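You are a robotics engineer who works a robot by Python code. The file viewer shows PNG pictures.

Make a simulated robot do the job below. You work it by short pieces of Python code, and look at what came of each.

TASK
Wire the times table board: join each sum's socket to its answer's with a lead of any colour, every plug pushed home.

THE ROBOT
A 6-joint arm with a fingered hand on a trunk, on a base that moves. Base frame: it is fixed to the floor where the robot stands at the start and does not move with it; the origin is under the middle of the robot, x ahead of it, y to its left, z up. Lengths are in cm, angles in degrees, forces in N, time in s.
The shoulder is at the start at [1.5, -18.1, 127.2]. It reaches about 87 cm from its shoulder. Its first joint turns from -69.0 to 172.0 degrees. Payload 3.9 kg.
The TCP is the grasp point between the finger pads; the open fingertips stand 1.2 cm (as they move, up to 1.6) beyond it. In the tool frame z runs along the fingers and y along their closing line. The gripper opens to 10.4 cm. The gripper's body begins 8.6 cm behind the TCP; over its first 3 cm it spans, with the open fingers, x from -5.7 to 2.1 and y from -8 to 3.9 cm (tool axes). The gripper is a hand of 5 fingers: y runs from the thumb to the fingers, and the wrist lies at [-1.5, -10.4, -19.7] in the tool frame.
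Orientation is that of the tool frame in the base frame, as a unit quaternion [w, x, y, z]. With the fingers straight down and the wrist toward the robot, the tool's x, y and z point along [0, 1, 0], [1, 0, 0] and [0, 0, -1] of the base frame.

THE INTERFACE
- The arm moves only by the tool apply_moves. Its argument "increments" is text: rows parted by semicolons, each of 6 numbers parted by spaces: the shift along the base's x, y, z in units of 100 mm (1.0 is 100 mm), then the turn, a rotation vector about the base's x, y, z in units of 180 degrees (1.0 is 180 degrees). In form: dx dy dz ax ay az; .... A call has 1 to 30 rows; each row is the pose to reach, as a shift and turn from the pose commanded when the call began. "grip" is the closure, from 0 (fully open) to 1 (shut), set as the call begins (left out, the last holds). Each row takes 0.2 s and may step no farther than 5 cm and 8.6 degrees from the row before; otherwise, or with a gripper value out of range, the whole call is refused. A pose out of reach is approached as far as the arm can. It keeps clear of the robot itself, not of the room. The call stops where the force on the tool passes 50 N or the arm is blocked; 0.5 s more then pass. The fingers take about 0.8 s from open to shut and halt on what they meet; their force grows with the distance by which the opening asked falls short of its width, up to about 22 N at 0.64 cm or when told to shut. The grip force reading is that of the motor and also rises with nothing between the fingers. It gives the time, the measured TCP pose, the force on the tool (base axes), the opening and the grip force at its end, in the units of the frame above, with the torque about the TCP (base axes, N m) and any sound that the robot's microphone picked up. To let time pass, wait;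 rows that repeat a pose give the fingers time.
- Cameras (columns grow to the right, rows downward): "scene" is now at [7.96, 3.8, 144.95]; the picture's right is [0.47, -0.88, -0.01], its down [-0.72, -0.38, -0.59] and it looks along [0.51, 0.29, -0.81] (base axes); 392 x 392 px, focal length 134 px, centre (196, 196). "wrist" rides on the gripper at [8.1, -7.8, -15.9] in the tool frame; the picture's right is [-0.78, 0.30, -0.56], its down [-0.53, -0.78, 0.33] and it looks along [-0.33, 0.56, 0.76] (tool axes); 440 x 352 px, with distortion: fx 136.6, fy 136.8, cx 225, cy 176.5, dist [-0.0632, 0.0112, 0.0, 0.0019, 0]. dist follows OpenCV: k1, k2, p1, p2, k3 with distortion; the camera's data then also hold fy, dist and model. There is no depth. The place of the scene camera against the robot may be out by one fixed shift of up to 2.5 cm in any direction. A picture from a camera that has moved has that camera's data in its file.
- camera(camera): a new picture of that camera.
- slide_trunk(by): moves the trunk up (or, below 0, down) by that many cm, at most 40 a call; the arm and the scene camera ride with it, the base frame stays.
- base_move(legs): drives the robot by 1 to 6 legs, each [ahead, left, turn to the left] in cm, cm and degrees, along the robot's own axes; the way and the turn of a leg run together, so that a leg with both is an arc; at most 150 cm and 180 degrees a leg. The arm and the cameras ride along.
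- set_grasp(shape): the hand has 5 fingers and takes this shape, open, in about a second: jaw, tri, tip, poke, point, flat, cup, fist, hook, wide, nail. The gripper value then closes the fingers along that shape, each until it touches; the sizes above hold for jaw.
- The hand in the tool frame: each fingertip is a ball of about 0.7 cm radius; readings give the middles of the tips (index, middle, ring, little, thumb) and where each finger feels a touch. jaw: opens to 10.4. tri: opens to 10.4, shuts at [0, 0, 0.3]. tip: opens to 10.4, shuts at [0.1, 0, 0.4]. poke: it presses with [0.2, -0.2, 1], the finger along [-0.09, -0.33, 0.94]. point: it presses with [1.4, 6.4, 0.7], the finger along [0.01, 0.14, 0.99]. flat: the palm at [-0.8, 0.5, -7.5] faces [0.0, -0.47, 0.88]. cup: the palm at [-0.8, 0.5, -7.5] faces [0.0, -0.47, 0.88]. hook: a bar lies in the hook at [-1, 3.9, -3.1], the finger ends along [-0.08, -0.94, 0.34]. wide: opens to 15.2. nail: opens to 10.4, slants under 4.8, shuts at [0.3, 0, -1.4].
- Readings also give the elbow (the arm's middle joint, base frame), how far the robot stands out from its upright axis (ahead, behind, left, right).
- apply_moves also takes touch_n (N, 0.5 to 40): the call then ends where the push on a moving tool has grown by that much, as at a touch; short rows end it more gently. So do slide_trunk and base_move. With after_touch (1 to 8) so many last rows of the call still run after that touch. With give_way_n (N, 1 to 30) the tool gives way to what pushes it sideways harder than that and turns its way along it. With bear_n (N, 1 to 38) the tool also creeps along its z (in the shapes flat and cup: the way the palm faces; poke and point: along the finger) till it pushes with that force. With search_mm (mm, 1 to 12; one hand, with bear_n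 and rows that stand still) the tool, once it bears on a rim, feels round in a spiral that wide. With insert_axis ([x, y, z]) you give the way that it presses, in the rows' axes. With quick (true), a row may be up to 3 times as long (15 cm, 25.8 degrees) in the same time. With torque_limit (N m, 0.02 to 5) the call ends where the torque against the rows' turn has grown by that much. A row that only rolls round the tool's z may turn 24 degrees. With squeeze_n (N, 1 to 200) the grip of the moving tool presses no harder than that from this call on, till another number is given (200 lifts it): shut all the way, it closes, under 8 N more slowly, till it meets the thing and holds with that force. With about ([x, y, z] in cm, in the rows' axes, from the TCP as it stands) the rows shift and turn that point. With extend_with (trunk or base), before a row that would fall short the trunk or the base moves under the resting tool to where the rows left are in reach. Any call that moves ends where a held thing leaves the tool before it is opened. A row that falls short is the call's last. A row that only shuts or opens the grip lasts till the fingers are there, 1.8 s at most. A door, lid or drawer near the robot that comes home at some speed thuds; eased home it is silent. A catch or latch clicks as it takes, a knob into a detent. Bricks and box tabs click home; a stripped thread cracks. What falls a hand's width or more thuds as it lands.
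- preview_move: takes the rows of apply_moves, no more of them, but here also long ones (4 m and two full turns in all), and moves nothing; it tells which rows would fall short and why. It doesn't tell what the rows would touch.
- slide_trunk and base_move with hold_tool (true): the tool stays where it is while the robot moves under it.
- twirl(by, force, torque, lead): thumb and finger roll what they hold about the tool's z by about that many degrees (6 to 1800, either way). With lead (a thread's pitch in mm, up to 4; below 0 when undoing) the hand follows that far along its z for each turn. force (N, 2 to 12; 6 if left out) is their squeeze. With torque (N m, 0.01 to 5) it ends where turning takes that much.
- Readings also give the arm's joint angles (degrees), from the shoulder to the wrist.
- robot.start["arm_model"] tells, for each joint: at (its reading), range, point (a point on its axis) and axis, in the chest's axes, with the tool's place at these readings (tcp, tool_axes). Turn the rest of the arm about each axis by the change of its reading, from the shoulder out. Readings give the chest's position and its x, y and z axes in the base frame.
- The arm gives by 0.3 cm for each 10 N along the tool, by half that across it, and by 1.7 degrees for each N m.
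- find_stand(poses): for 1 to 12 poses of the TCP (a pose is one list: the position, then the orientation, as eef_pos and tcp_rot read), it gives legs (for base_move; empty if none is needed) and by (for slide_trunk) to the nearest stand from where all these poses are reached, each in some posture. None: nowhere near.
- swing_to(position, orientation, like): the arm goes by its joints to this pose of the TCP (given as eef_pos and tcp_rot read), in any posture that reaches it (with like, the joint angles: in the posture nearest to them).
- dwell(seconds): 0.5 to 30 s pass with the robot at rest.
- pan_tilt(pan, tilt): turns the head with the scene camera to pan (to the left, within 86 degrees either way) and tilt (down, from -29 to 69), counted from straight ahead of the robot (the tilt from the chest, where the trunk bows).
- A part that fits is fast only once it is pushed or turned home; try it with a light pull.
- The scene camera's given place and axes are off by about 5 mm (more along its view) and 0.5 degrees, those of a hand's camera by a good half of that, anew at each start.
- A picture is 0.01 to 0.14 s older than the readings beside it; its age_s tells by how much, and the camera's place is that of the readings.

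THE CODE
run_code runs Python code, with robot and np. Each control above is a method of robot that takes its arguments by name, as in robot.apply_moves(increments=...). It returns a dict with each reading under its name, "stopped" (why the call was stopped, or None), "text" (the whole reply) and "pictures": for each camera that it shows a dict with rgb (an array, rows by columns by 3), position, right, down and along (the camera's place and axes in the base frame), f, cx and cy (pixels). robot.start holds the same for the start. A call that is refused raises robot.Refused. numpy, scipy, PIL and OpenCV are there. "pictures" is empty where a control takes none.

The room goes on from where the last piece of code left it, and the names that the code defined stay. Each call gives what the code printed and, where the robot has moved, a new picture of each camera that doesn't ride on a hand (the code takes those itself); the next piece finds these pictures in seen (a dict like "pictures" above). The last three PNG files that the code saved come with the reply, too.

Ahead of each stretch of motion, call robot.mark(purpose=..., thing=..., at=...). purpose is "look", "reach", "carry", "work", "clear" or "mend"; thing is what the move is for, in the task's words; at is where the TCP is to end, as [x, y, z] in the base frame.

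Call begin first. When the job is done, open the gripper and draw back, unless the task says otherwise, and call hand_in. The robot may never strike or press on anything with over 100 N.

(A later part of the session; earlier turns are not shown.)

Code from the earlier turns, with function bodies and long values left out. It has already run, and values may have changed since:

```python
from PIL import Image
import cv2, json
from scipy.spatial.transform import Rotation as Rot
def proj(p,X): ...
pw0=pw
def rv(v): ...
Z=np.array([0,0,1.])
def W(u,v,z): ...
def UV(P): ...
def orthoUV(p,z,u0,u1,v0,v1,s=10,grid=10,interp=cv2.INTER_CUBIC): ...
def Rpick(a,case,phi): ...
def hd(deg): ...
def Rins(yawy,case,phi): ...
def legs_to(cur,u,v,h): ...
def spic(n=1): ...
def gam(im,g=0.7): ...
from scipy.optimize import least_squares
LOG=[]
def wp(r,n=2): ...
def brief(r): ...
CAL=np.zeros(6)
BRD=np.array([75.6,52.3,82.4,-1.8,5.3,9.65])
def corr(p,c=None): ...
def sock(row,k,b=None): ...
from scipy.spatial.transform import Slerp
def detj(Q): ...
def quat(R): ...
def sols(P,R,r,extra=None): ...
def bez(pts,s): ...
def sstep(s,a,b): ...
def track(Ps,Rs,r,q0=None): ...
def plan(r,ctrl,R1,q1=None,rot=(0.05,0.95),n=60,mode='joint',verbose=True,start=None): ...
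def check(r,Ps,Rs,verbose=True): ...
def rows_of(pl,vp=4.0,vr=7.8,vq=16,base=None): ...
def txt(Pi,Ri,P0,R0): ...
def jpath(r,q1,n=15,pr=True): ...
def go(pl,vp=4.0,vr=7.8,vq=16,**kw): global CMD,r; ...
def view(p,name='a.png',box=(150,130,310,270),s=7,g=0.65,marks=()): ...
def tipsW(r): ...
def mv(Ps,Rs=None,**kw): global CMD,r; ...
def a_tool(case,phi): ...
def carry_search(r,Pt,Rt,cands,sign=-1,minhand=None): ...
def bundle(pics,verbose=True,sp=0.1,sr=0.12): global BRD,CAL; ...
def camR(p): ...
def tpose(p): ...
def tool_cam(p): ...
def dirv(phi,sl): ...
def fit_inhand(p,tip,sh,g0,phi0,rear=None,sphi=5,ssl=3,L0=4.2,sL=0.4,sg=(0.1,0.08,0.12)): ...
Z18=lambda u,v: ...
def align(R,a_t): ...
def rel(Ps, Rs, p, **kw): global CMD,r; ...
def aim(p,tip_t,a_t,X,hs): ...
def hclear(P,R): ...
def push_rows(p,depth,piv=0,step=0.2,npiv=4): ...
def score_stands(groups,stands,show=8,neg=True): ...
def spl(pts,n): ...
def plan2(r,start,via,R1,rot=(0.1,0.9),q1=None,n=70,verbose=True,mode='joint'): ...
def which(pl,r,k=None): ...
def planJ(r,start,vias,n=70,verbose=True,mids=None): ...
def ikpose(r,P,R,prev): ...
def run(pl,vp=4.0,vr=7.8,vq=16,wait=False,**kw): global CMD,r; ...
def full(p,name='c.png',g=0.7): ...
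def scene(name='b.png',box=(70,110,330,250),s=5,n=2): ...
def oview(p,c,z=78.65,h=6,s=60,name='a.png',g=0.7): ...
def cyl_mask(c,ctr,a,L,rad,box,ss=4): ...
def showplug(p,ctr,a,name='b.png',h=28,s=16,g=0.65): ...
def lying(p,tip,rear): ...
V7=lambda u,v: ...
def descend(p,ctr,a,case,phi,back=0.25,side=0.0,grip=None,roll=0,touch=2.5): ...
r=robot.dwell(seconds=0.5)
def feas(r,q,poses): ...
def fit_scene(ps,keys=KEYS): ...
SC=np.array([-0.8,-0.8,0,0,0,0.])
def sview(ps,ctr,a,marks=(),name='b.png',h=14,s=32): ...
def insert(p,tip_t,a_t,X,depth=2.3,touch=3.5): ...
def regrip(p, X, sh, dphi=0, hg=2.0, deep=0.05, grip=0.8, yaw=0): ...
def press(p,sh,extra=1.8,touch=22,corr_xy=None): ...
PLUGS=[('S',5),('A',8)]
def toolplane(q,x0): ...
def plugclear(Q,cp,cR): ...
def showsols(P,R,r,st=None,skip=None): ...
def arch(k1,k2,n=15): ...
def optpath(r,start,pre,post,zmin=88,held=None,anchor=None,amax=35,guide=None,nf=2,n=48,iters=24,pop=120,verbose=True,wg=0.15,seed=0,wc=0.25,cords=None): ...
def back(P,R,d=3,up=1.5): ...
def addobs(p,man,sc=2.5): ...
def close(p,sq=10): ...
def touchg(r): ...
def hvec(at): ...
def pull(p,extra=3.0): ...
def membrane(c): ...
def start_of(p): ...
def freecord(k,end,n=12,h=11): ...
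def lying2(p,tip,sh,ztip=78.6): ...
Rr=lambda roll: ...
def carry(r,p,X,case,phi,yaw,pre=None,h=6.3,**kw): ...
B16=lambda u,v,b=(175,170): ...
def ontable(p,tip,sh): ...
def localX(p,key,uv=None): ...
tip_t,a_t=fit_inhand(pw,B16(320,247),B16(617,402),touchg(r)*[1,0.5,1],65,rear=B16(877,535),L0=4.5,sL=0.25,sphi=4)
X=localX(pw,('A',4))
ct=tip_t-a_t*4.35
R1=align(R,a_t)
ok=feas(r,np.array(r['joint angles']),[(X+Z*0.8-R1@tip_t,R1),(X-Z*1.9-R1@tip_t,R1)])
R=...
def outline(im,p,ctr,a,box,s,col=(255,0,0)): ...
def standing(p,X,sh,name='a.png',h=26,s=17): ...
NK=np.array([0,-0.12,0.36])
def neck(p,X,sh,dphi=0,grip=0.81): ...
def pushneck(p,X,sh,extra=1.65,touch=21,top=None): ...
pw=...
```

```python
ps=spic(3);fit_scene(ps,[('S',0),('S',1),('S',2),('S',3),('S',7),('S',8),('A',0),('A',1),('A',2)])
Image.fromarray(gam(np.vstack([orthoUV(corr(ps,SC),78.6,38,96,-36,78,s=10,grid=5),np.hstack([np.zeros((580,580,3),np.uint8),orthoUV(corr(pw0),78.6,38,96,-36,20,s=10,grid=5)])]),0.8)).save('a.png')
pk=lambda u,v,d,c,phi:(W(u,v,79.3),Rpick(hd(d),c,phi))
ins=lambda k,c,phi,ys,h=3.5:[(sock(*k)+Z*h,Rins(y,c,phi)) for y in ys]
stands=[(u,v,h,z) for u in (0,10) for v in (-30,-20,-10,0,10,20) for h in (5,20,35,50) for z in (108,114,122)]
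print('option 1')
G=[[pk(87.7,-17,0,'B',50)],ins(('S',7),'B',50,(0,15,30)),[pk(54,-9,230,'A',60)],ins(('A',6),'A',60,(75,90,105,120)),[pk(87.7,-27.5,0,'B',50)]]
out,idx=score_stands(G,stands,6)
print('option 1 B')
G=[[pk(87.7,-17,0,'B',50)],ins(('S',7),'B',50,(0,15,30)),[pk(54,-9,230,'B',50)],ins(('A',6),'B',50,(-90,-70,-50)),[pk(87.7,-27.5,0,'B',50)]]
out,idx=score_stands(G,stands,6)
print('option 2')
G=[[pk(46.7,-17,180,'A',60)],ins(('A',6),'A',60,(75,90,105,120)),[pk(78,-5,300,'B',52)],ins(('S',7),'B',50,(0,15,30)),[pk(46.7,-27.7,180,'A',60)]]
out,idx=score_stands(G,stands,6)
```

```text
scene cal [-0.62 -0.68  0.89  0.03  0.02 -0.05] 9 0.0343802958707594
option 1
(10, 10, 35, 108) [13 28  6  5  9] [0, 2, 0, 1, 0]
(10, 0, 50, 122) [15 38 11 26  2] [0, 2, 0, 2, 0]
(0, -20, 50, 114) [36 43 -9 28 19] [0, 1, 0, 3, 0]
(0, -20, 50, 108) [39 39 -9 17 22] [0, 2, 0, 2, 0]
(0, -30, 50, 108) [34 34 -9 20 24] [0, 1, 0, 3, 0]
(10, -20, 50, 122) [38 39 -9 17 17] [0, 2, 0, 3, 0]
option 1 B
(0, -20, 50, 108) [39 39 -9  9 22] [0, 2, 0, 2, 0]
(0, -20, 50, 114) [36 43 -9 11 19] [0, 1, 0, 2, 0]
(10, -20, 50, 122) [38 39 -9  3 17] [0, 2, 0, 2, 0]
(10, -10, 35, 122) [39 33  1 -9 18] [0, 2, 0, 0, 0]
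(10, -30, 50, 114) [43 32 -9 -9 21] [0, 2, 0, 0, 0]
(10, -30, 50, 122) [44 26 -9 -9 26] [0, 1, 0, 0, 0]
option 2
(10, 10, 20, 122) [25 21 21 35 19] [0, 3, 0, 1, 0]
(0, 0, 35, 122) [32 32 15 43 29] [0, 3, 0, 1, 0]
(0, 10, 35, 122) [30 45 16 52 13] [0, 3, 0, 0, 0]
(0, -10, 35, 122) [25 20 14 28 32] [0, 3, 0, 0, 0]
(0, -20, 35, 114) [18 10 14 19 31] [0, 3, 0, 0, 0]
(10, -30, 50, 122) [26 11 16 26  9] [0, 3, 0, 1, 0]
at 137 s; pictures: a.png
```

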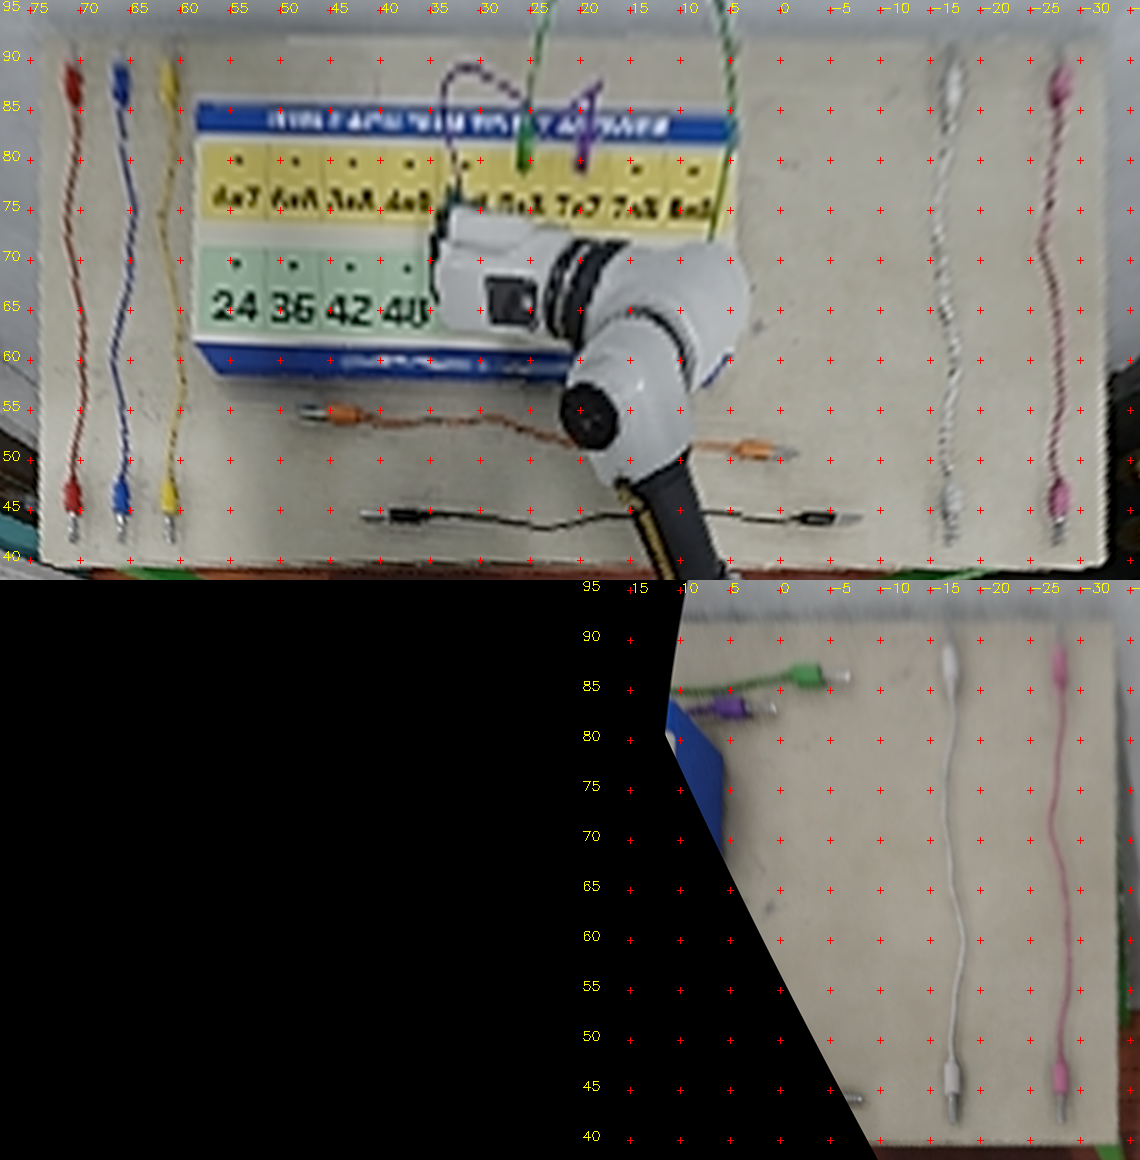

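```python
G=[[pk(46.3,-17,180,'A',58)],ins(('A',6),'A',58,(75,90,105,120)),ins(('A',6),'A',68,(90,105,120),5.5),[pk(78,-5,300,'B',52)],[pk(80,-8,330,'B',52)],ins(('S',7),'B',50,(0,15,30)),[pk(46.3,-27.8,180,'A',58)],ins(('A',5),'A',58,(75,90,105,120)),[pk(73,-6,290,'B',52)],ins(('S',8),'B',50,(0,15,30))]
stands=[(u,v,h,z) for u in (-2,3,8) for v in (-4,2,8) for h in (25,32,39) for z in (118,122,126)]
out,idx=score_stands(G,stands,8)
```

```text
(8, 8, 25, 122) [30 26 27 19 47 40 24 17 14 47] [0, 3, 2, 0, 0, 1, 0, 3, 0, 1]
(-2, 2, 32, 118) [22 33 34 17 49 43 17 26 13 49] [0, 3, 2, 0, 0, 1, 0, 3, 0, 1]
(3, 8, 25, 118) [20 30 31 20 41 41 13 21 16 48] [0, 3, 2, 0, 0, 1, 0, 3, 0, 1]
(3, 8, 32, 118) [13 34 32 17 45 48 15 31 14 54] [0, 3, 2, 0, 0, 1, 0, 3, 0, 1]
(3, 8, 32, 122) [32 40 39 17 51 49 21 31 13 54] [0, 3, 2, 0, 0, 1, 0, 3, 0, 1]
(3, -4, 32, 118) [35 20 20 16 34 35 15 14 13 42] [0, 3, 2, 0, 0, 1, 0, 3, 0, 1]
(3, 2, 25, 122) [15 20 21 17 40 33 13 14 13 39] [0, 3, 2, 0, 0, 1, 0, 3, 0, 1]
(8, 8, 25, 126) [23 26 27 17 46 38 17 18 13 45] [0, 3, 2, 0, 0, 1, 0, 3, 0, 1]
at 137 s; pictures: none, as the robot has not moved
```

```python
def stand_now(r):
    x,y,th=r['robot x, y, heading'];u=UV([x,y,0]);return (u[0],u[1],th-15,r['chest position'][2])
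def ride(r,P,st):
    s0=stand_now(r);Rz=rv([0,0,np.radians(st[2]-s0[2])]);return W(st[0],st[1],0)+Rz@(P-W(s0[0],s0[1],0))+Z*(st[3]-s0[3])
P,R=tpose(pw);Pb,_=back(P,R,3.5,0.8);st=(5,8,29,122)
print(UV(Pb),UV(ride(r,Pb,st)));ok=feas(r,np.array(r['joint angles']),[(Pb,R)])
if ok:
    robot.mark(purpose='clear',thing='purple lead',at=Pb.tolist())
    rel([P,(P+Pb)/2,Pb],[R]*3,pw,grip=0.74)
    robot.mark(purpose='reach',thing='white lead, first plug',at=W(46.3,-17,79.3).tolist())
    r=robot.slide_trunk(by=7.9);brief(r)
    r=robot.base_move(legs=legs_to(r['robot x, y, heading'],*st[:3]));brief(r);print(stand_now(r),r['stands out'],UV(r['elbow']))
    pw=wp(r,2);full(pw);ps=scene(box=(40,100,330,260),s=4)
```

```text
[61.52 30.98 87.66] [56.21 12.93 95.48]
   [ -7.  21. 141.  35. -54. -87.] e 0.00 marg 3 det -6.1 hand 3.8 arm 8.6
at 137 s; pictures: none, as the robot has not moved
```

```python
Pb,_=back(P,R,2.3,0.0)
ok=feas(r,np.array(r['joint angles']),[(Pb,R)])
if ok:
    robot.mark(purpose='clear',thing='purple lead',at=Pb.tolist())
    rel([P,(P+Pb)/2,Pb],[R]*3,pw,grip=0.74)
    robot.mark(purpose='reach',thing='white lead, first plug',at=W(46.3,-17,79.3).tolist())
    r=robot.slide_trunk(by=7.9);brief(r)
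    r=robot.base_move(legs=legs_to(r['robot x, y, heading'],*st[:3]));brief(r);print(stand_now(r),r['stands out'],UV(r['elbow']))
    pw=wp(r,2);full(pw);ps=scene(box=(40,100,330,260),s=4)
```

```text
[ -5.  20. 139.  36. -54. -89.] e 0.00 marg 5 det -6.9 hand 3.0 arm 7.7
t 139.6 stop None UV [62.81 31.07 86.94] F [-0.03 -0.1  -0.1 ] T [-0.01  0.01 -0.03] w 2.55 gf 0.0 q [-4.6, 18.7, 0.0, 138.8, 35.3, -54.8, -89.8]
   > joints allow a turn about the tool's z of: [60.0, -40.0]
t 141.1 stop None UV [62.76 31.15 94.82] F [ 0.68 -0.18 -0.3 ] T [-0.01  0.    0.01] w 2.55 gf 0.0 q [-4.9, 17.0, 0.0, 135.8, 35.9, -56.3, -91.4]
t 143.8 stop None UV [57.58 12.95 94.95] F [-0.16  0.56  0.1 ] T [0.03 0.   0.03] w 2.55 gf 0.0 q [-4.9, 17.1, 0.0, 135.8, 35.9, -56.4, -91.4]
(np.float64(4.962051858044818), np.float64(8.163904786196001), 28.799999999999997, 121.91) [50.1, 32.2, 28.9, 34.3] [ 19.46 -15.41  90.1 ]
at 144 s; pictures: scene, c.png, b.png
```

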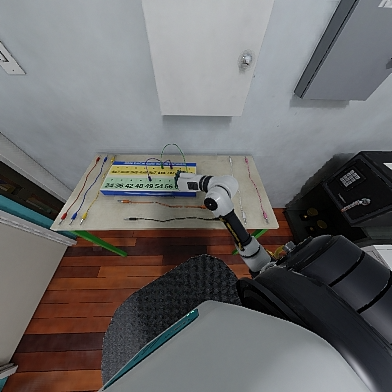

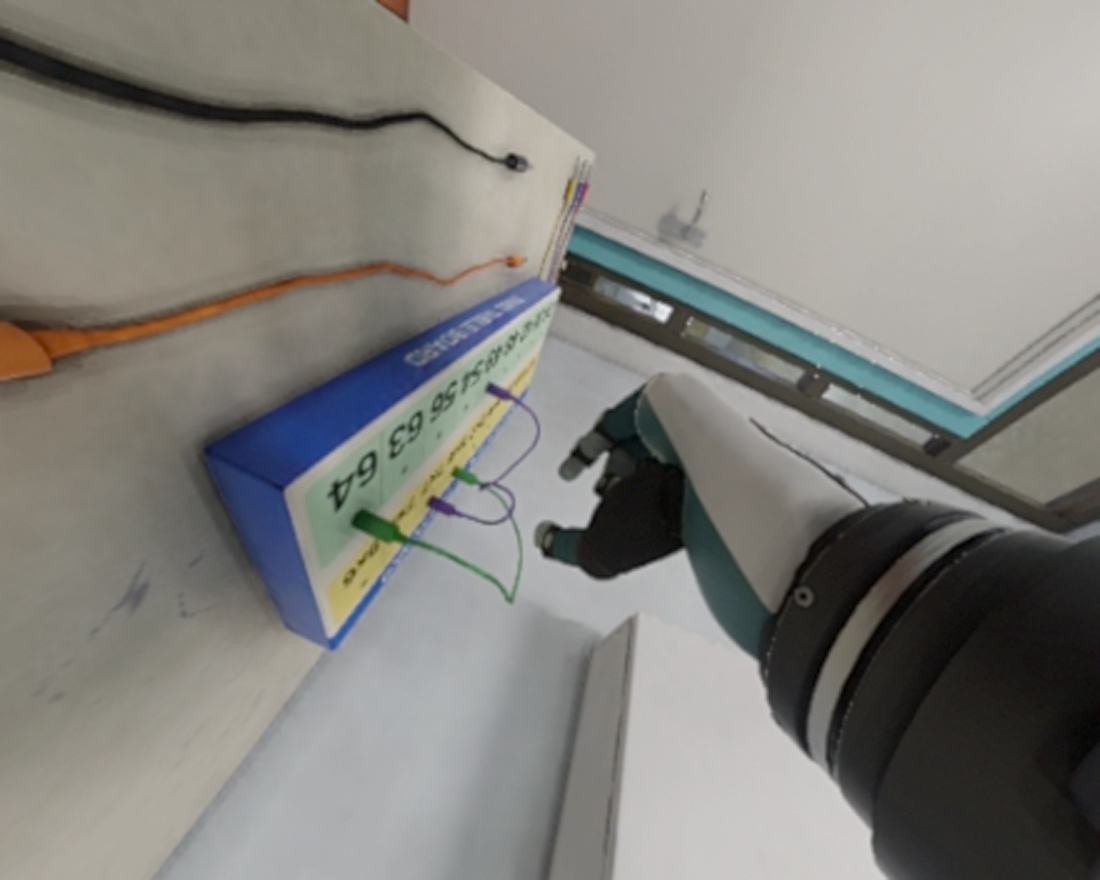

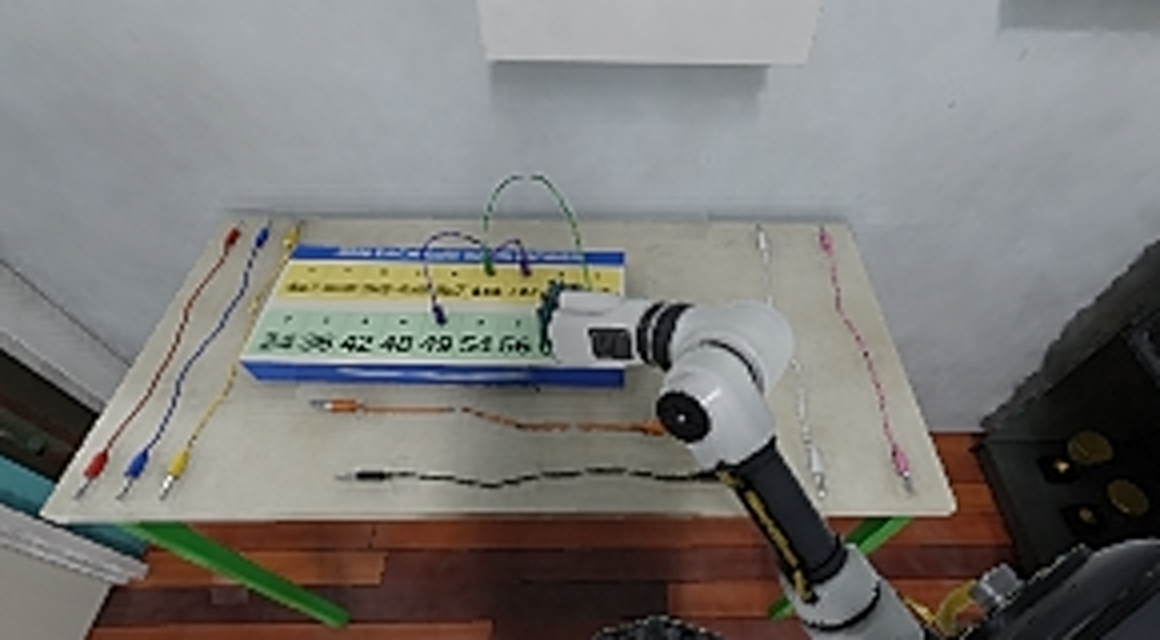

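```python
CORDS=[membrane(arch(('S',5),('A',8))),membrane(bez([UV(sock('A',4))+[0,0,4],[65,33,98],[74,32,96],[79,27,85]],np.linspace(0,1,8))),bez([UV(sock('S',6))+[0,0,4],[75,21,94],[79,21,92],[79,27,85]],np.linspace(0,1,6))]
def reach(r,p,ctr,a,case,phi,pre=(),hh=4.2,**kw):
    P,R=tpose(p);Rt=Rpick(a,case,phi);Pt=ctr+Z*hh-a*(3.0 if case=='A' else 0.3)
    pl=optpath(r,(P,R),list(pre),[(Pt+Z*2.5,Rt),(Pt,Rt)],**kw)
    pl['ok']&=feas(r,pl['Q'][-1],[(ctr+Z*0.6-a*0.5,Rt)])
    if pl['ok']:
        Pi,Ri=rows_of(pl);t_=robot.preview_move(increments=txt(Pi[:30],Ri[:30],P,R))['text'];print(t_.split('\n')[0][:300]);pl['ok']=t_.startswith('every row')
    return pl
ctr,a=W(46.3,-17,78.65),hd(180)
pl=reach(r,pw,ctr,a,'A',58)
if pl['ok']:
    run(pl);pw=wp(r,3);im,box=showplug(pw,ctr,a,name='a.png',h=30,s=15);print(box);full(pw)
```

```text
ok True cost 18.8 marg 8 det -12.8..-8.0 hand 4.6 arm 12.9 rows 16 end [ -5.  69.  85. 116. -91. -59.]
    hand table 4.6 step 89 part 6
    (58 13 94.8) (58 13 91.7) (59 10 90.1) (58 7 89.7) (58 3 89.7) (57 -1 89.2) (55 -4 88.2) (54 -7 87.3) (52 -10 86.7) (51 -12 86.2) (50 -14 85.8) (49 -16 85.5) (49 -17 84.9)
    plugs [ 8.6  5.4  4.7  6.6  9.  11.1 14.  17.1 19.4 21.8 23.9 25.3] 
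    cords [ 6.   4.6  4.9  5.8  7.8 10.9 14.4 17.4 19.9 22.4 24.5 26. ]
   [-11.  67.  86. 114. -87. -61.] e 0.01 marg 28 det -13.4 hand 1.0 arm 11.0
every row is in reach
t 148.0 stop None UV [ 49.41 -17.15  82.78] F [-0.86  0.65 -0.5 ] T [ 0.02 -0.01  0.01] w 2.55 gf 0.0 q [-6.0, 69.4, 0.0, 86.0, 116.5, -90.4, -57.8]
   > joints allow a turn about the tool's z of: [20.0, -20.0]
rows 16 err [ 0.11 -0.15 -0.07] [-0.09  0.32 -0.16]
[171 174 243 234]
at 148 s; pictures: scene, a.png, c.png
```

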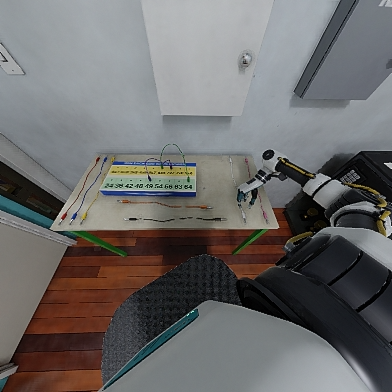

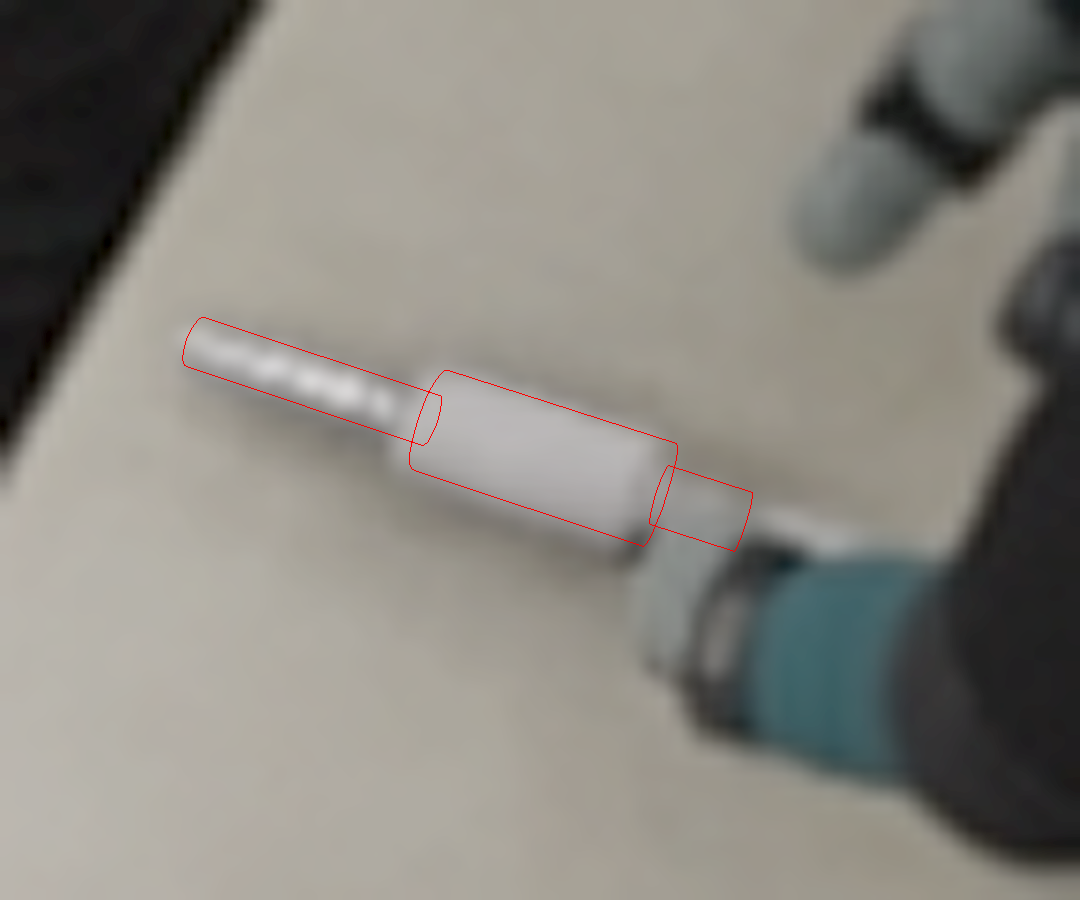

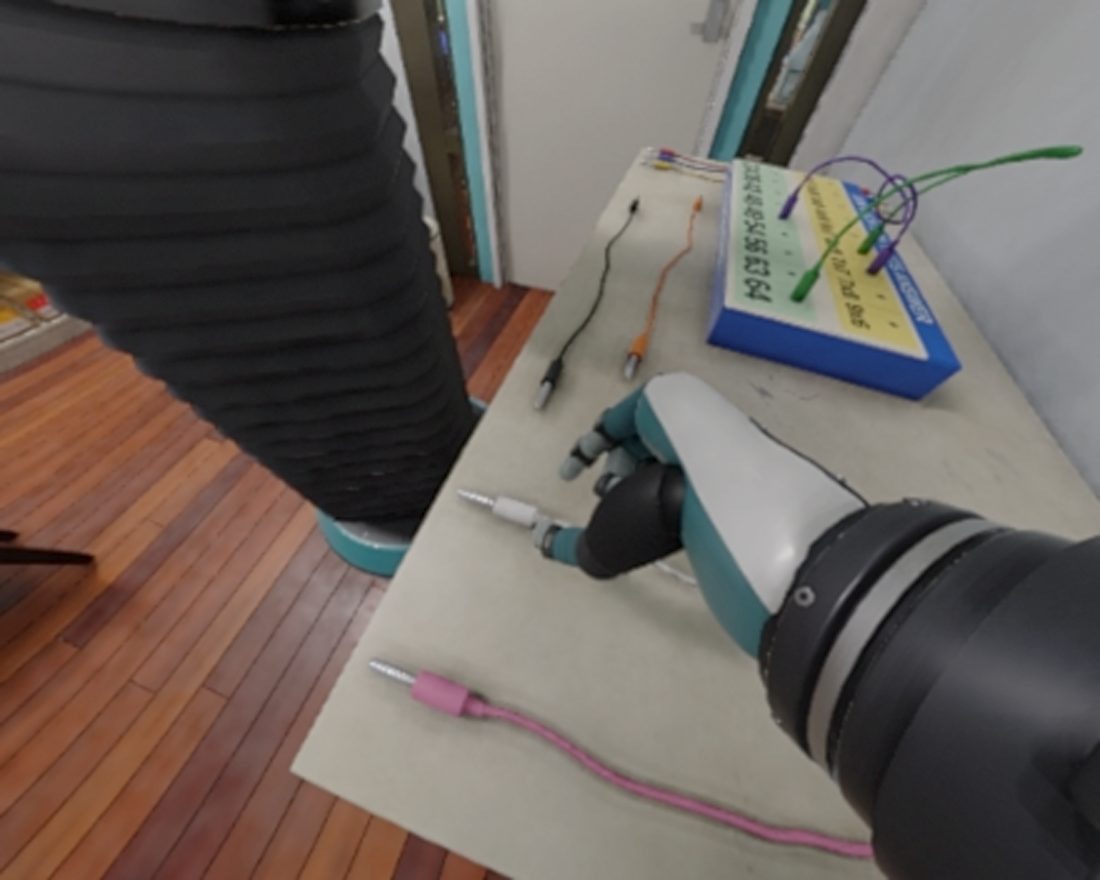

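```python
def px(box,s): return lambda u,v:np.array([box[0]+(u+.5)/s-.5,box[1]+(v+.5)/s-.5])
f=px(box,15);ctr,a=lying2(pw,f(177,338),f(408,418))
def pick(p,ctr,a,case,phi,**kw):
    Pt,Rt=descend(p,ctr,a,case,phi,**kw)
    q=wp(r,1);P,R=tpose(q);print('down at',UV(P),'off',UV(P-Pt))
    if r['stopped'] and abs(P[2]-Pt[2])<0.25:
        q=close(q);print('g',touchg(r));return q,touchg(r) is not None
    return q,False
pw,ok=pick(pw,ctr,hd(180),'A',58);pwg=pw
view(pw,name='a.png',box=(175,170,245,220),s=16,g=0.7)
A6=sock('A',6)
if ok: pl=carry(r,pw,A6,'A',58,112,zmin=86,wc=0.6,guide=[(55,3,90)])
```

```text
pin 2.99 ctr [ 46.05 -17.09  78.65] dir 178.9
hand clearance 0.99 6 target [ 46.57 -17.09  79.27]
t 151.4 stop stopped in row 14: the force on the tool changed by as much as was asked; the commanded pose now lies on the row's line, as far along as the tool got UV [ 46.76 -17.17  79.21] F [-0.27 -0.24  0.4 ] T [-0.    0.07 -0.04] w 2.79 gf 0.1 q [-12.3, 68.4, 0.0, 88.3, 115.6, -85.1, -61.0]
   > joints allow a turn about the tool's z of: [20.0, -20.0]
   > stopped in row 14: the force on the tool changed by as much as was asked; the commanded pose now lies on the row's line, as far along as the tool got
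down at [ 46.65 -17.09  79.36] off [0.08 0.01 0.09]
t 153.0 stop None UV [ 46.76 -17.17  79.23] F [ 0.3  -0.81  0.8 ] T [-0.03  0.01  0.  ] w 0.64 gf 10.0 q [-12.3, 68.4, 0.0, 88.3, 115.6, -85.1, -61.0]
   > mean force: [0.12, 0.18, 0.45]
   > touch: [[0.08, 0.43, 0.46], -, -, -, [-0.08, -0.82, 0.45]]
   > joints allow a turn about the tool's z of: [20.0, -20.0]
[[0.22, 0.88, 0.38], [-0.78, -0.25, -5.28], [-2.49, -0.66, -6.01], [-3.6, -0.8, -6.64], [-0.03, -1.34, 0.26]]
g [ 0.   -0.19  0.46]
ok True cost 19.9 marg 24 det -19.7..-9.4 hand 1.1 arm 10.3 rows 16 end [ 15.   6. 110.  39. -65. -99.]
    hand table 1.1 step 0 part 6
    (47 -17 79.4) (47 -17 82.3) (47 -15 83.2) (49 -11 85.2) (51 -6 87.6) (53 -3 88.8) (54 2 89.6) (56 7 90.9) (58 11 92.2) (61 14 92.7) (63 17 92.5) (64 20 91.8) (65 21 90.9)
    plugs [26.  26.1 22.8 18.2 14.8 12.  10.1  6.5  5.   5.2  6.7  7.2] 
    cords [26.9 26.8 23.5 18.7 15.  11.8  8.6  6.3  3.2  2.8  3.3  3. ]
   [  13.    6.  106.   41.  -60. -104.] e 0.00 marg 29 det -20.8 hand 2.4 arm 9.1
every row is in reach
at 153 s; pictures: scene, a.png
```

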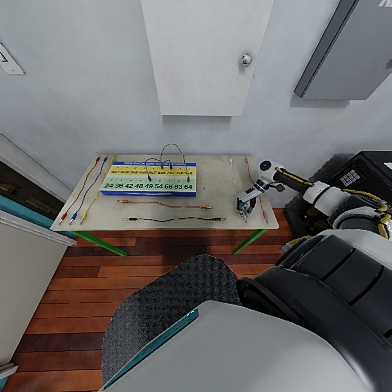

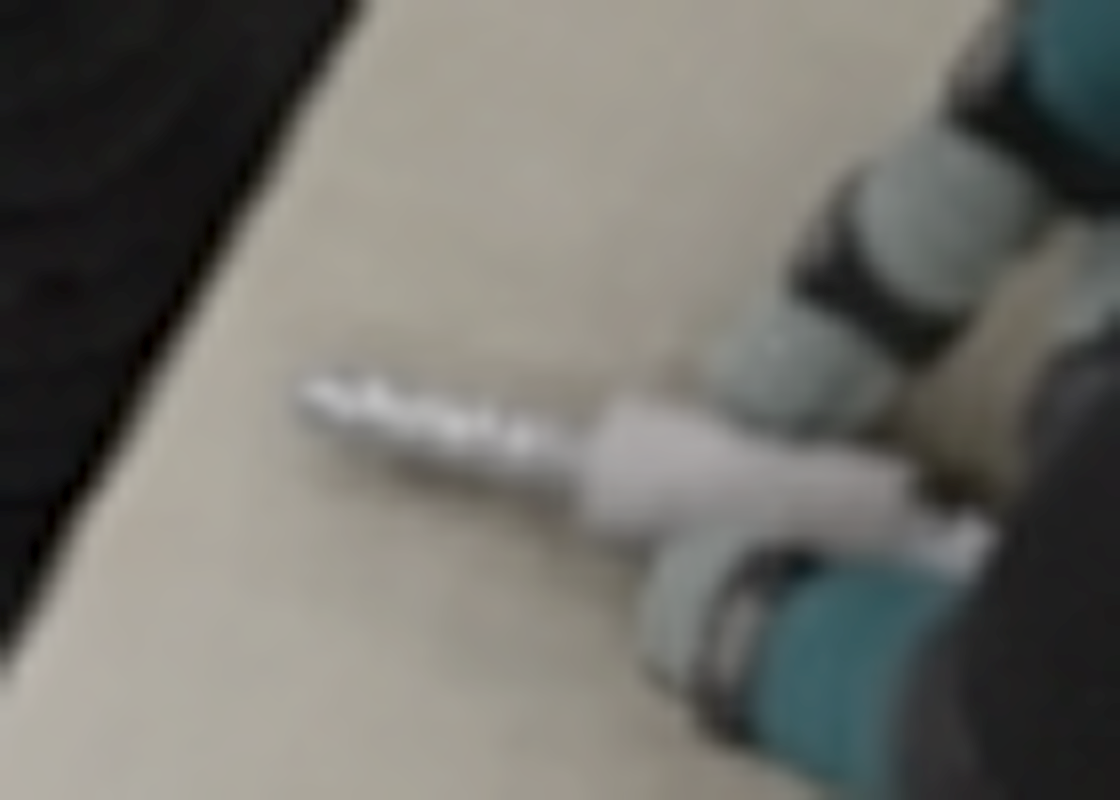

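```python
ontable(pwg,B16(287,385),B16(603,468))
robot.mark(purpose='carry',thing='white lead, first plug to socket 56',at=(A6+Z*3).tolist())
def after_carry(key):
    global pw,ps
    print(r['fingertips'],touchg(r))
    pw=wp(r,5);view(pw,name='a.png',box=(175,170,245,220),s=16,g=0.7,marks=[sock(*key)]);full(pw);ps=scene(box=(120,130,260,220),s=9)
run(pl,vp=3.3);after_carry(('A',6))
```

```text
on table: tip [ 3.78 -0.43  3.24] sh [ 1.16 -0.25  1.57] phi 57.6 slope -3.4 len 3.11
t 156.9 stop None UV [64.63 20.92 89.41] F [-0.1   0.03  0.2 ] T [-0.02  0.01 -0.03] w 0.65 gf 10.7 q [14.9, 5.9, 0.0, 110.7, 38.9, -65.4, -98.9]
   > touch: [[0.1, 0.3, 0.5], -, -, -, [0.03, -0.8, 0.56]]
   > joints allow a turn about the tool's z of: [50.0, -80.0]
rows 17 err [-0.   -0.16  0.11] [ 0.16  0.17 -0.09]
[[0.19, 0.79, 0.36], [-0.83, -0.23, -5.87], [-2.46, -0.48, -6.66], [-3.7, -0.46, -7.05], [0.06, -1.27, 0.29]] [ 0.07 -0.25  0.53]
at 157 s; pictures: scene, a.png, c.png, b.png
```

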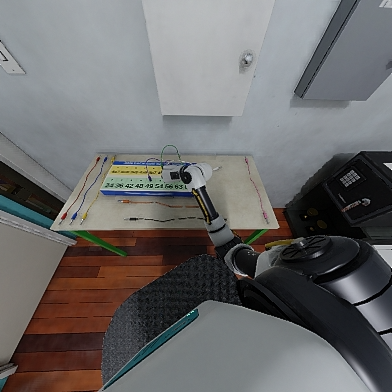

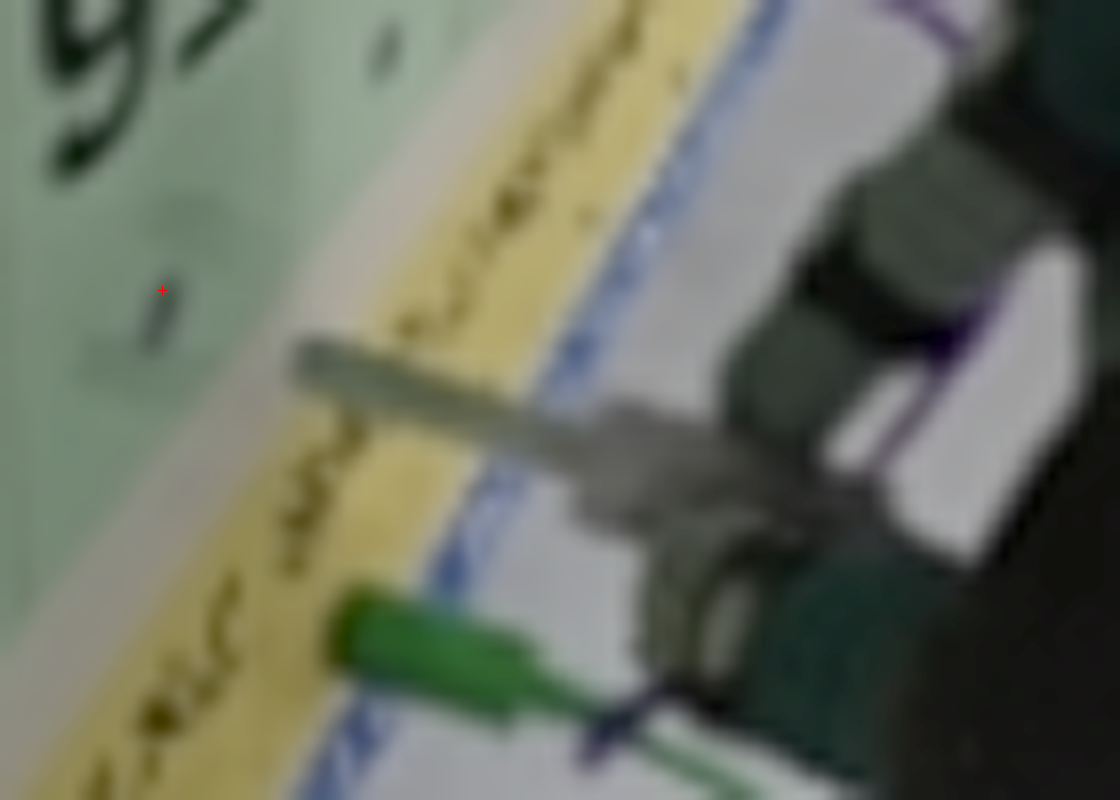

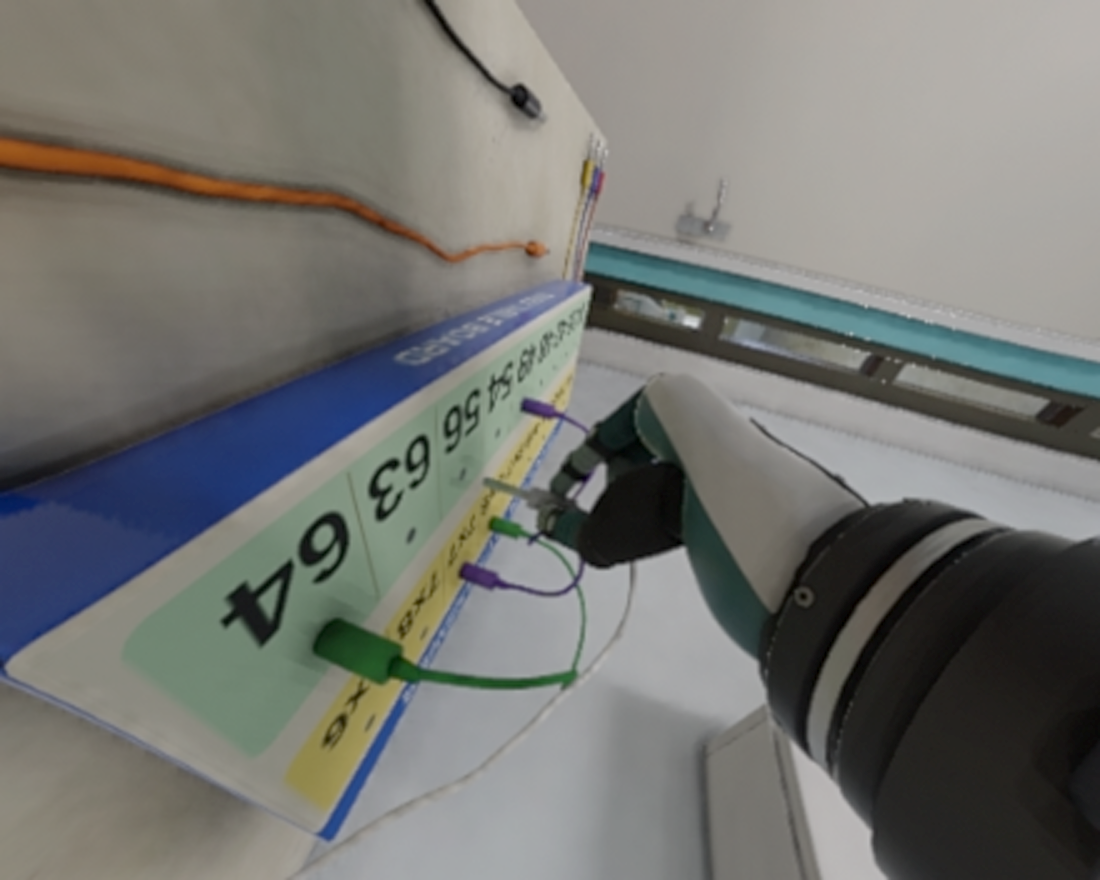

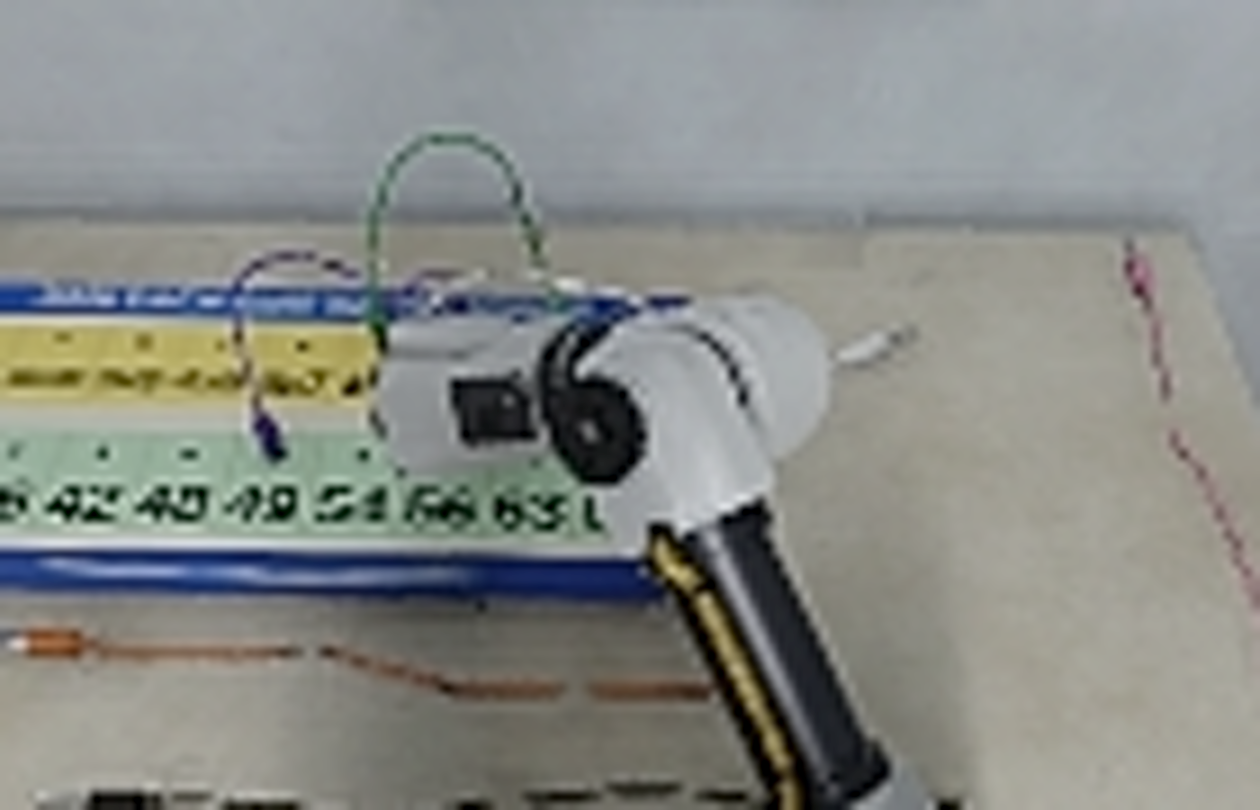

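```python
def fit_inhand(p,tip,sh,g0,phi0,sl0=0,sphi=4,ssl=3,L0=4.5,sL=0.4,sg=(0.1,0.1,0.12)):
    c=tool_cam(p)
    def f(x):
        g=x[:3];a=dirv(x[3],x[4]);L=x[5]
        return np.concatenate([(proj(c,g+a*L)[0]-tip)/0.3,(proj(c,g+a*(L-3.0))[0]-sh)/0.3,(g-g0)/np.array(sg),[(x[3]-phi0)/sphi,(x[4]-sl0)/ssl,(L-L0)/sL]])
    s=least_squares(f,np.r_[g0,phi0,0,L0]);x=s.x
    C=np.linalg.inv(s.jac.T@s.jac);tf=lambda x:x[:3]+dirv(x[3],x[4])*x[5]
    Jt=np.array([(tf(x+1e-4*e)-tf(x))/1e-4 for e in np.eye(6)]).T
    print('g',x[:3],'phi %.1f slope %.1f L %.2f'%tuple(x[3:]),'tip',tf(x),'sd',np.sqrt(np.diag(Jt@C@Jt.T)),'res',s.fun)
    return tf(x),dirv(x[3],x[4])
addobs(pw,{('A',7):(410,536),('A',6):(462,474),('A',5):(497,434),('S',8):(370,722),('S',7):(425,634)});bundle(LOG,verbose=False);print(CAL,BRD)
tip_t,a_t=fit_inhand(pw,B16(288,353),B16(592,463),np.array([0.07,-0.22,0.55]),58,sl0=-1,sphi=3)
X=localX(pw,('A',6));P,R=tpose(pw);print(UV(P+R@tip_t-X),UV(R@a_t))
def do_insert(p,tip_t,a_t,X,name,depth=2.1,touch=4.5):
    P,R=tpose(p);R1=align(R,a_t)
    assert feas(r,np.array(r['joint angles']),[(X+Z*0.8-R1@tip_t,R1),(X-Z*1.5-R1@tip_t,R1)])
    robot.mark(purpose='work',thing=name,at=(X+Z*3.5).tolist())
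    q=insert(p,tip_t,a_t,X,depth=depth,touch=touch)
    P,R=tpose(q);showplug(q,P+R@(tip_t-a_t*4.4),R@a_t,name='a.png',h=26,s=17);return q
pw=do_insert(pw,tip_t,a_t,X,'white lead, first plug into socket 56')
```

```text
('A', 7) [164.  213.7] [163.8 211.6]
('A', 6) [184.4 189.6] [184.7 187.7]
('A', 5) [198.6 172.8] [198.7 171.8]
('S', 8) [153.3 292.2] [146.9 287.1]
('S', 7) [172.3 254.8] [168.9 251.5]
[-0.15  0.31 -0.32 -0.27 -0.03 -0.27] [75.3  52.19 82.96 -1.46  5.21  9.52]
g [ 0.05 -0.34  0.6 ] phi 59.8 slope -0.0 L 4.52 tip [ 3.96 -0.34  2.87] sd [0.07 0.09 0.17] res [ 0.18  0.53  0.   -1.03 -0.19 -1.2   0.42  0.61  0.33  0.06]
blob [184.49 189.43   0.38] pred [184.31 187.37]
socket off [ 0.24 -0.17  0.12]
[-0.16 -0.1   1.5 ] [-0.03 -0.01 -1.  ]
   [  13.    6.  110.   40.  -62. -102.] e 0.00 marg 29 det -19.6 hand 5.2 arm 10.5
   [  12.    6.  107.   42.  -59. -105.] e 0.00 marg 29 det -20.2 hand 2.9 arm 9.3
t 160.5 stop stopped in row 14: the force on the tool changed by as much as was asked; the commanded pose now lies on the row's line, as far along as the tool got UV [64.57 21.1  86.8 ] F [-1.3 -1.   0.4] T [-0.01  0.02 -0.02] w 0.65 gf 10.2 q [12.5, 5.5, 0.0, 108.0, 40.6, -59.6, -103.9]
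   > touch: [[0.23, 0.36, 0.49], -, -, -, [0.13, -0.76, 0.47]]
   > joints allow a turn about the tool's z of: [50.0, -70.0]
   > stopped in row 14: the force on the tool changed by as much as was asked; the commanded pose now lies on the row's line, as far along as the tool got
tip - socket [-0.01 -0.05 -0.88]
at 161 s; pictures: scene, a.png
```

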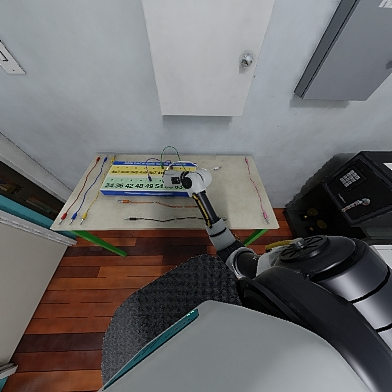

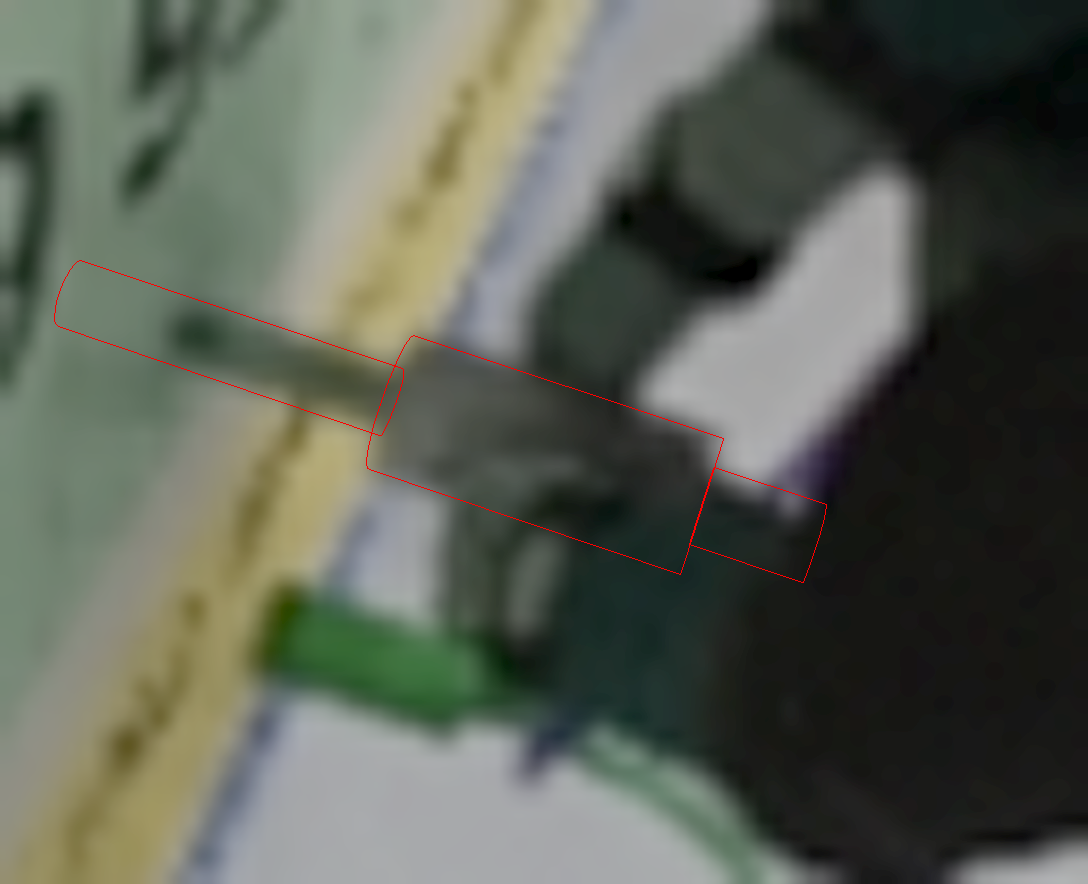

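```python
for p_ in LOG:
    if p_.get('obs') and ('A',6) in p_['obs'] and ('S',8) in p_['obs'] and abs(p_['obs'][('S',8)][0]-153.3)<0.2:
        del p_['obs'][('S',8)];del p_['obs'][('S',7)]
bundle(LOG)
pw=neck(pw,X,1.95);standing(pw,X,1.95)
```

```text
CAL [-0.14  0.22 -0.31 -0.26  0.   -0.37] BRD [75.352, 52.191, 83.029, -1.392, 5.197, 9.504] rms px 0.09551350145766188 sd [0.07 0.07 0.08 0.08 0.07 0.09 0.09 0.12 0.09 0.1  0.01 0.03]
[[ 0.11  0.01 -0.06  0.04  0.03 -0.01]
 [ 0.06 -0.02  0.01  0.09 -0.05 -0.13]
 [-0.01 -0.04  0.03  0.04 -0.13 -0.08]
 [ 0.04  0.01  0.05  0.05 -0.17 -0.18]
 [-0.04  0.13 -0.03  0.06 -0.   -0.09]
 [ 0.08  0.02  0.03 -0.02  0.07 -0.06]
 [-0.07  0.07 -0.04 -0.34  0.03  0.08]
 [-0.14  0.02  0.01 -0.02  0.04  0.11]
 [-0.03 -0.05 -0.05 -0.04  0.12  0.41]
 [-0.02 -0.13  0.01 -0.02  0.04  0.07]]
t 162.3 stop None UV [64.88 21.1  88.27] F [ 0.62 -0.37  0.  ] T [ 0.02 -0.03  0.05] w 1.83 gf 0.0 q [13.6, 6.0, 0.0, 109.3, 40.2, -61.4, -102.1]
   > joints allow a turn about the tool's z of: [60.0, -70.0]
pinch point - socket [-0.02  0.16  5.22]
at 162 s; pictures: scene, a.png
```

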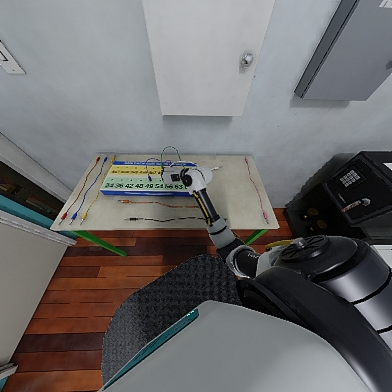

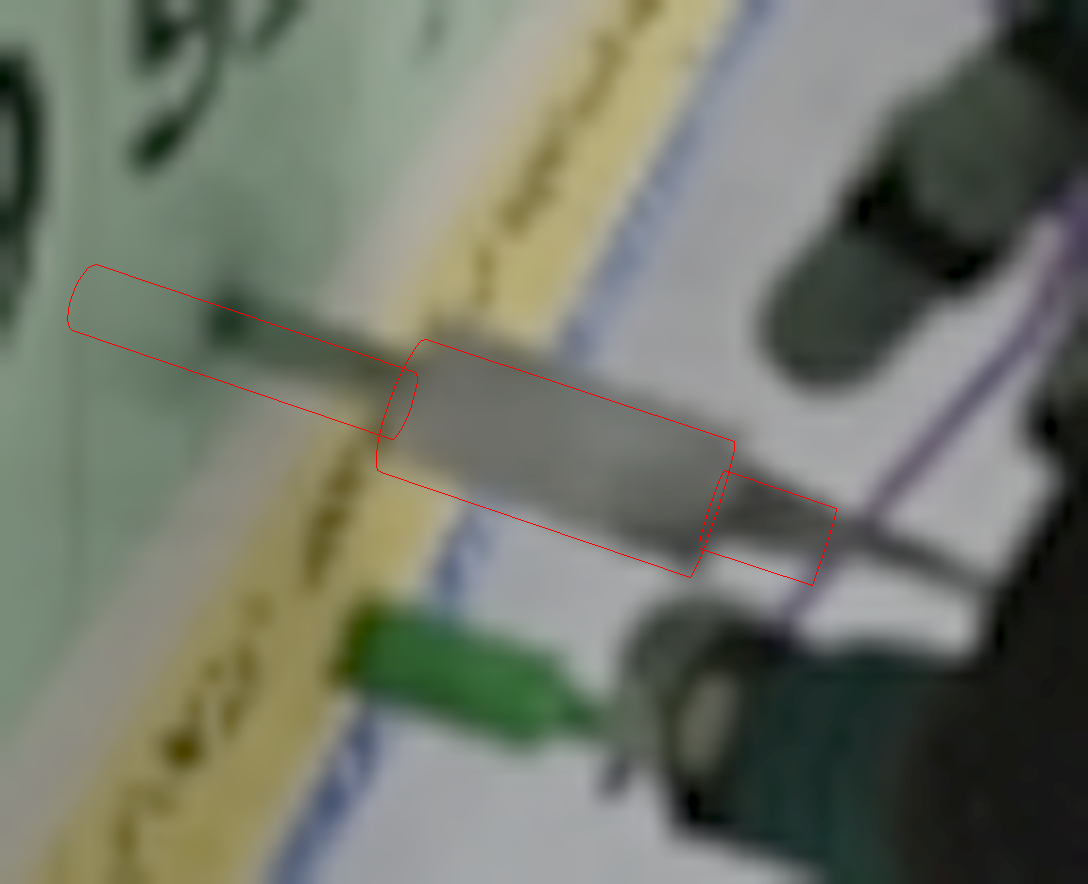

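```python
def finish(p,key,sh,X=None):
    X=sock(*key) if X is None else X
    q=pushneck(p,X,sh,extra=1.55,touch=22);standing(q,X,0)
    if 'snap' in r['text']:
        q=pull(q);PLUGS.append(key);standing(q,X,0);print('HOME',key)
    else: print('NO SNAP')
    return q
pw=finish(pw,('A',6),1.95)
ps=scene(box=(120,130,260,220),s=9);fit_scene(ps,[('S',0),('S',1),('S',2),('S',3),('A',0),('A',1),('A',2),('A',3),('A',5)])
Image.fromarray(gam(orthoUV(corr(ps,SC),78.6,62,96,-32,12,s=25,grid=2),0.9)).save('c.png')
```

```text
t 165.6 stop None UV [64.74 21.12 86.23] F [-1.04  0.38 20.  ] T [0.17 0.01 0.  ] w 0.13 gf 9.6 q [12.2, 5.9, 0.0, 106.5, 42.1, -57.0, -105.8]
   > touch: [[0.28, 0.49, 0.52], -, -, -, [-0.1, -0.53, 0.29]]
   > joints allow a turn about the tool's z of: [60.0, -70.0]
   > heard: snap
pinch point - socket [-0.09  0.01  3.2 ]
t 167.5 stop None UV [64.82 21.19 86.95] F [ 1.29  0.17 -2.1 ] T [ 0.03 -0.03  0.03] w 0.05 gf 7.2 q [12.7, 5.7, 0.0, 108.3, 40.5, -60.0, -103.5]
   > touch: [[0.16, 0.04, 0.37], -, -, -, [0.28, -0.49, 0.47]]
   > joints allow a turn about the tool's z of: [50.0, -70.0]
TCP [64.76 21.11 87.17]
HOME ('A', 6)
scene cal [-0.52 -0.58  1.45  0.08 -0.13 -0.05] 8 0.263051796788153
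at 168 s; pictures: scene, a.png, b.png, c.png
```

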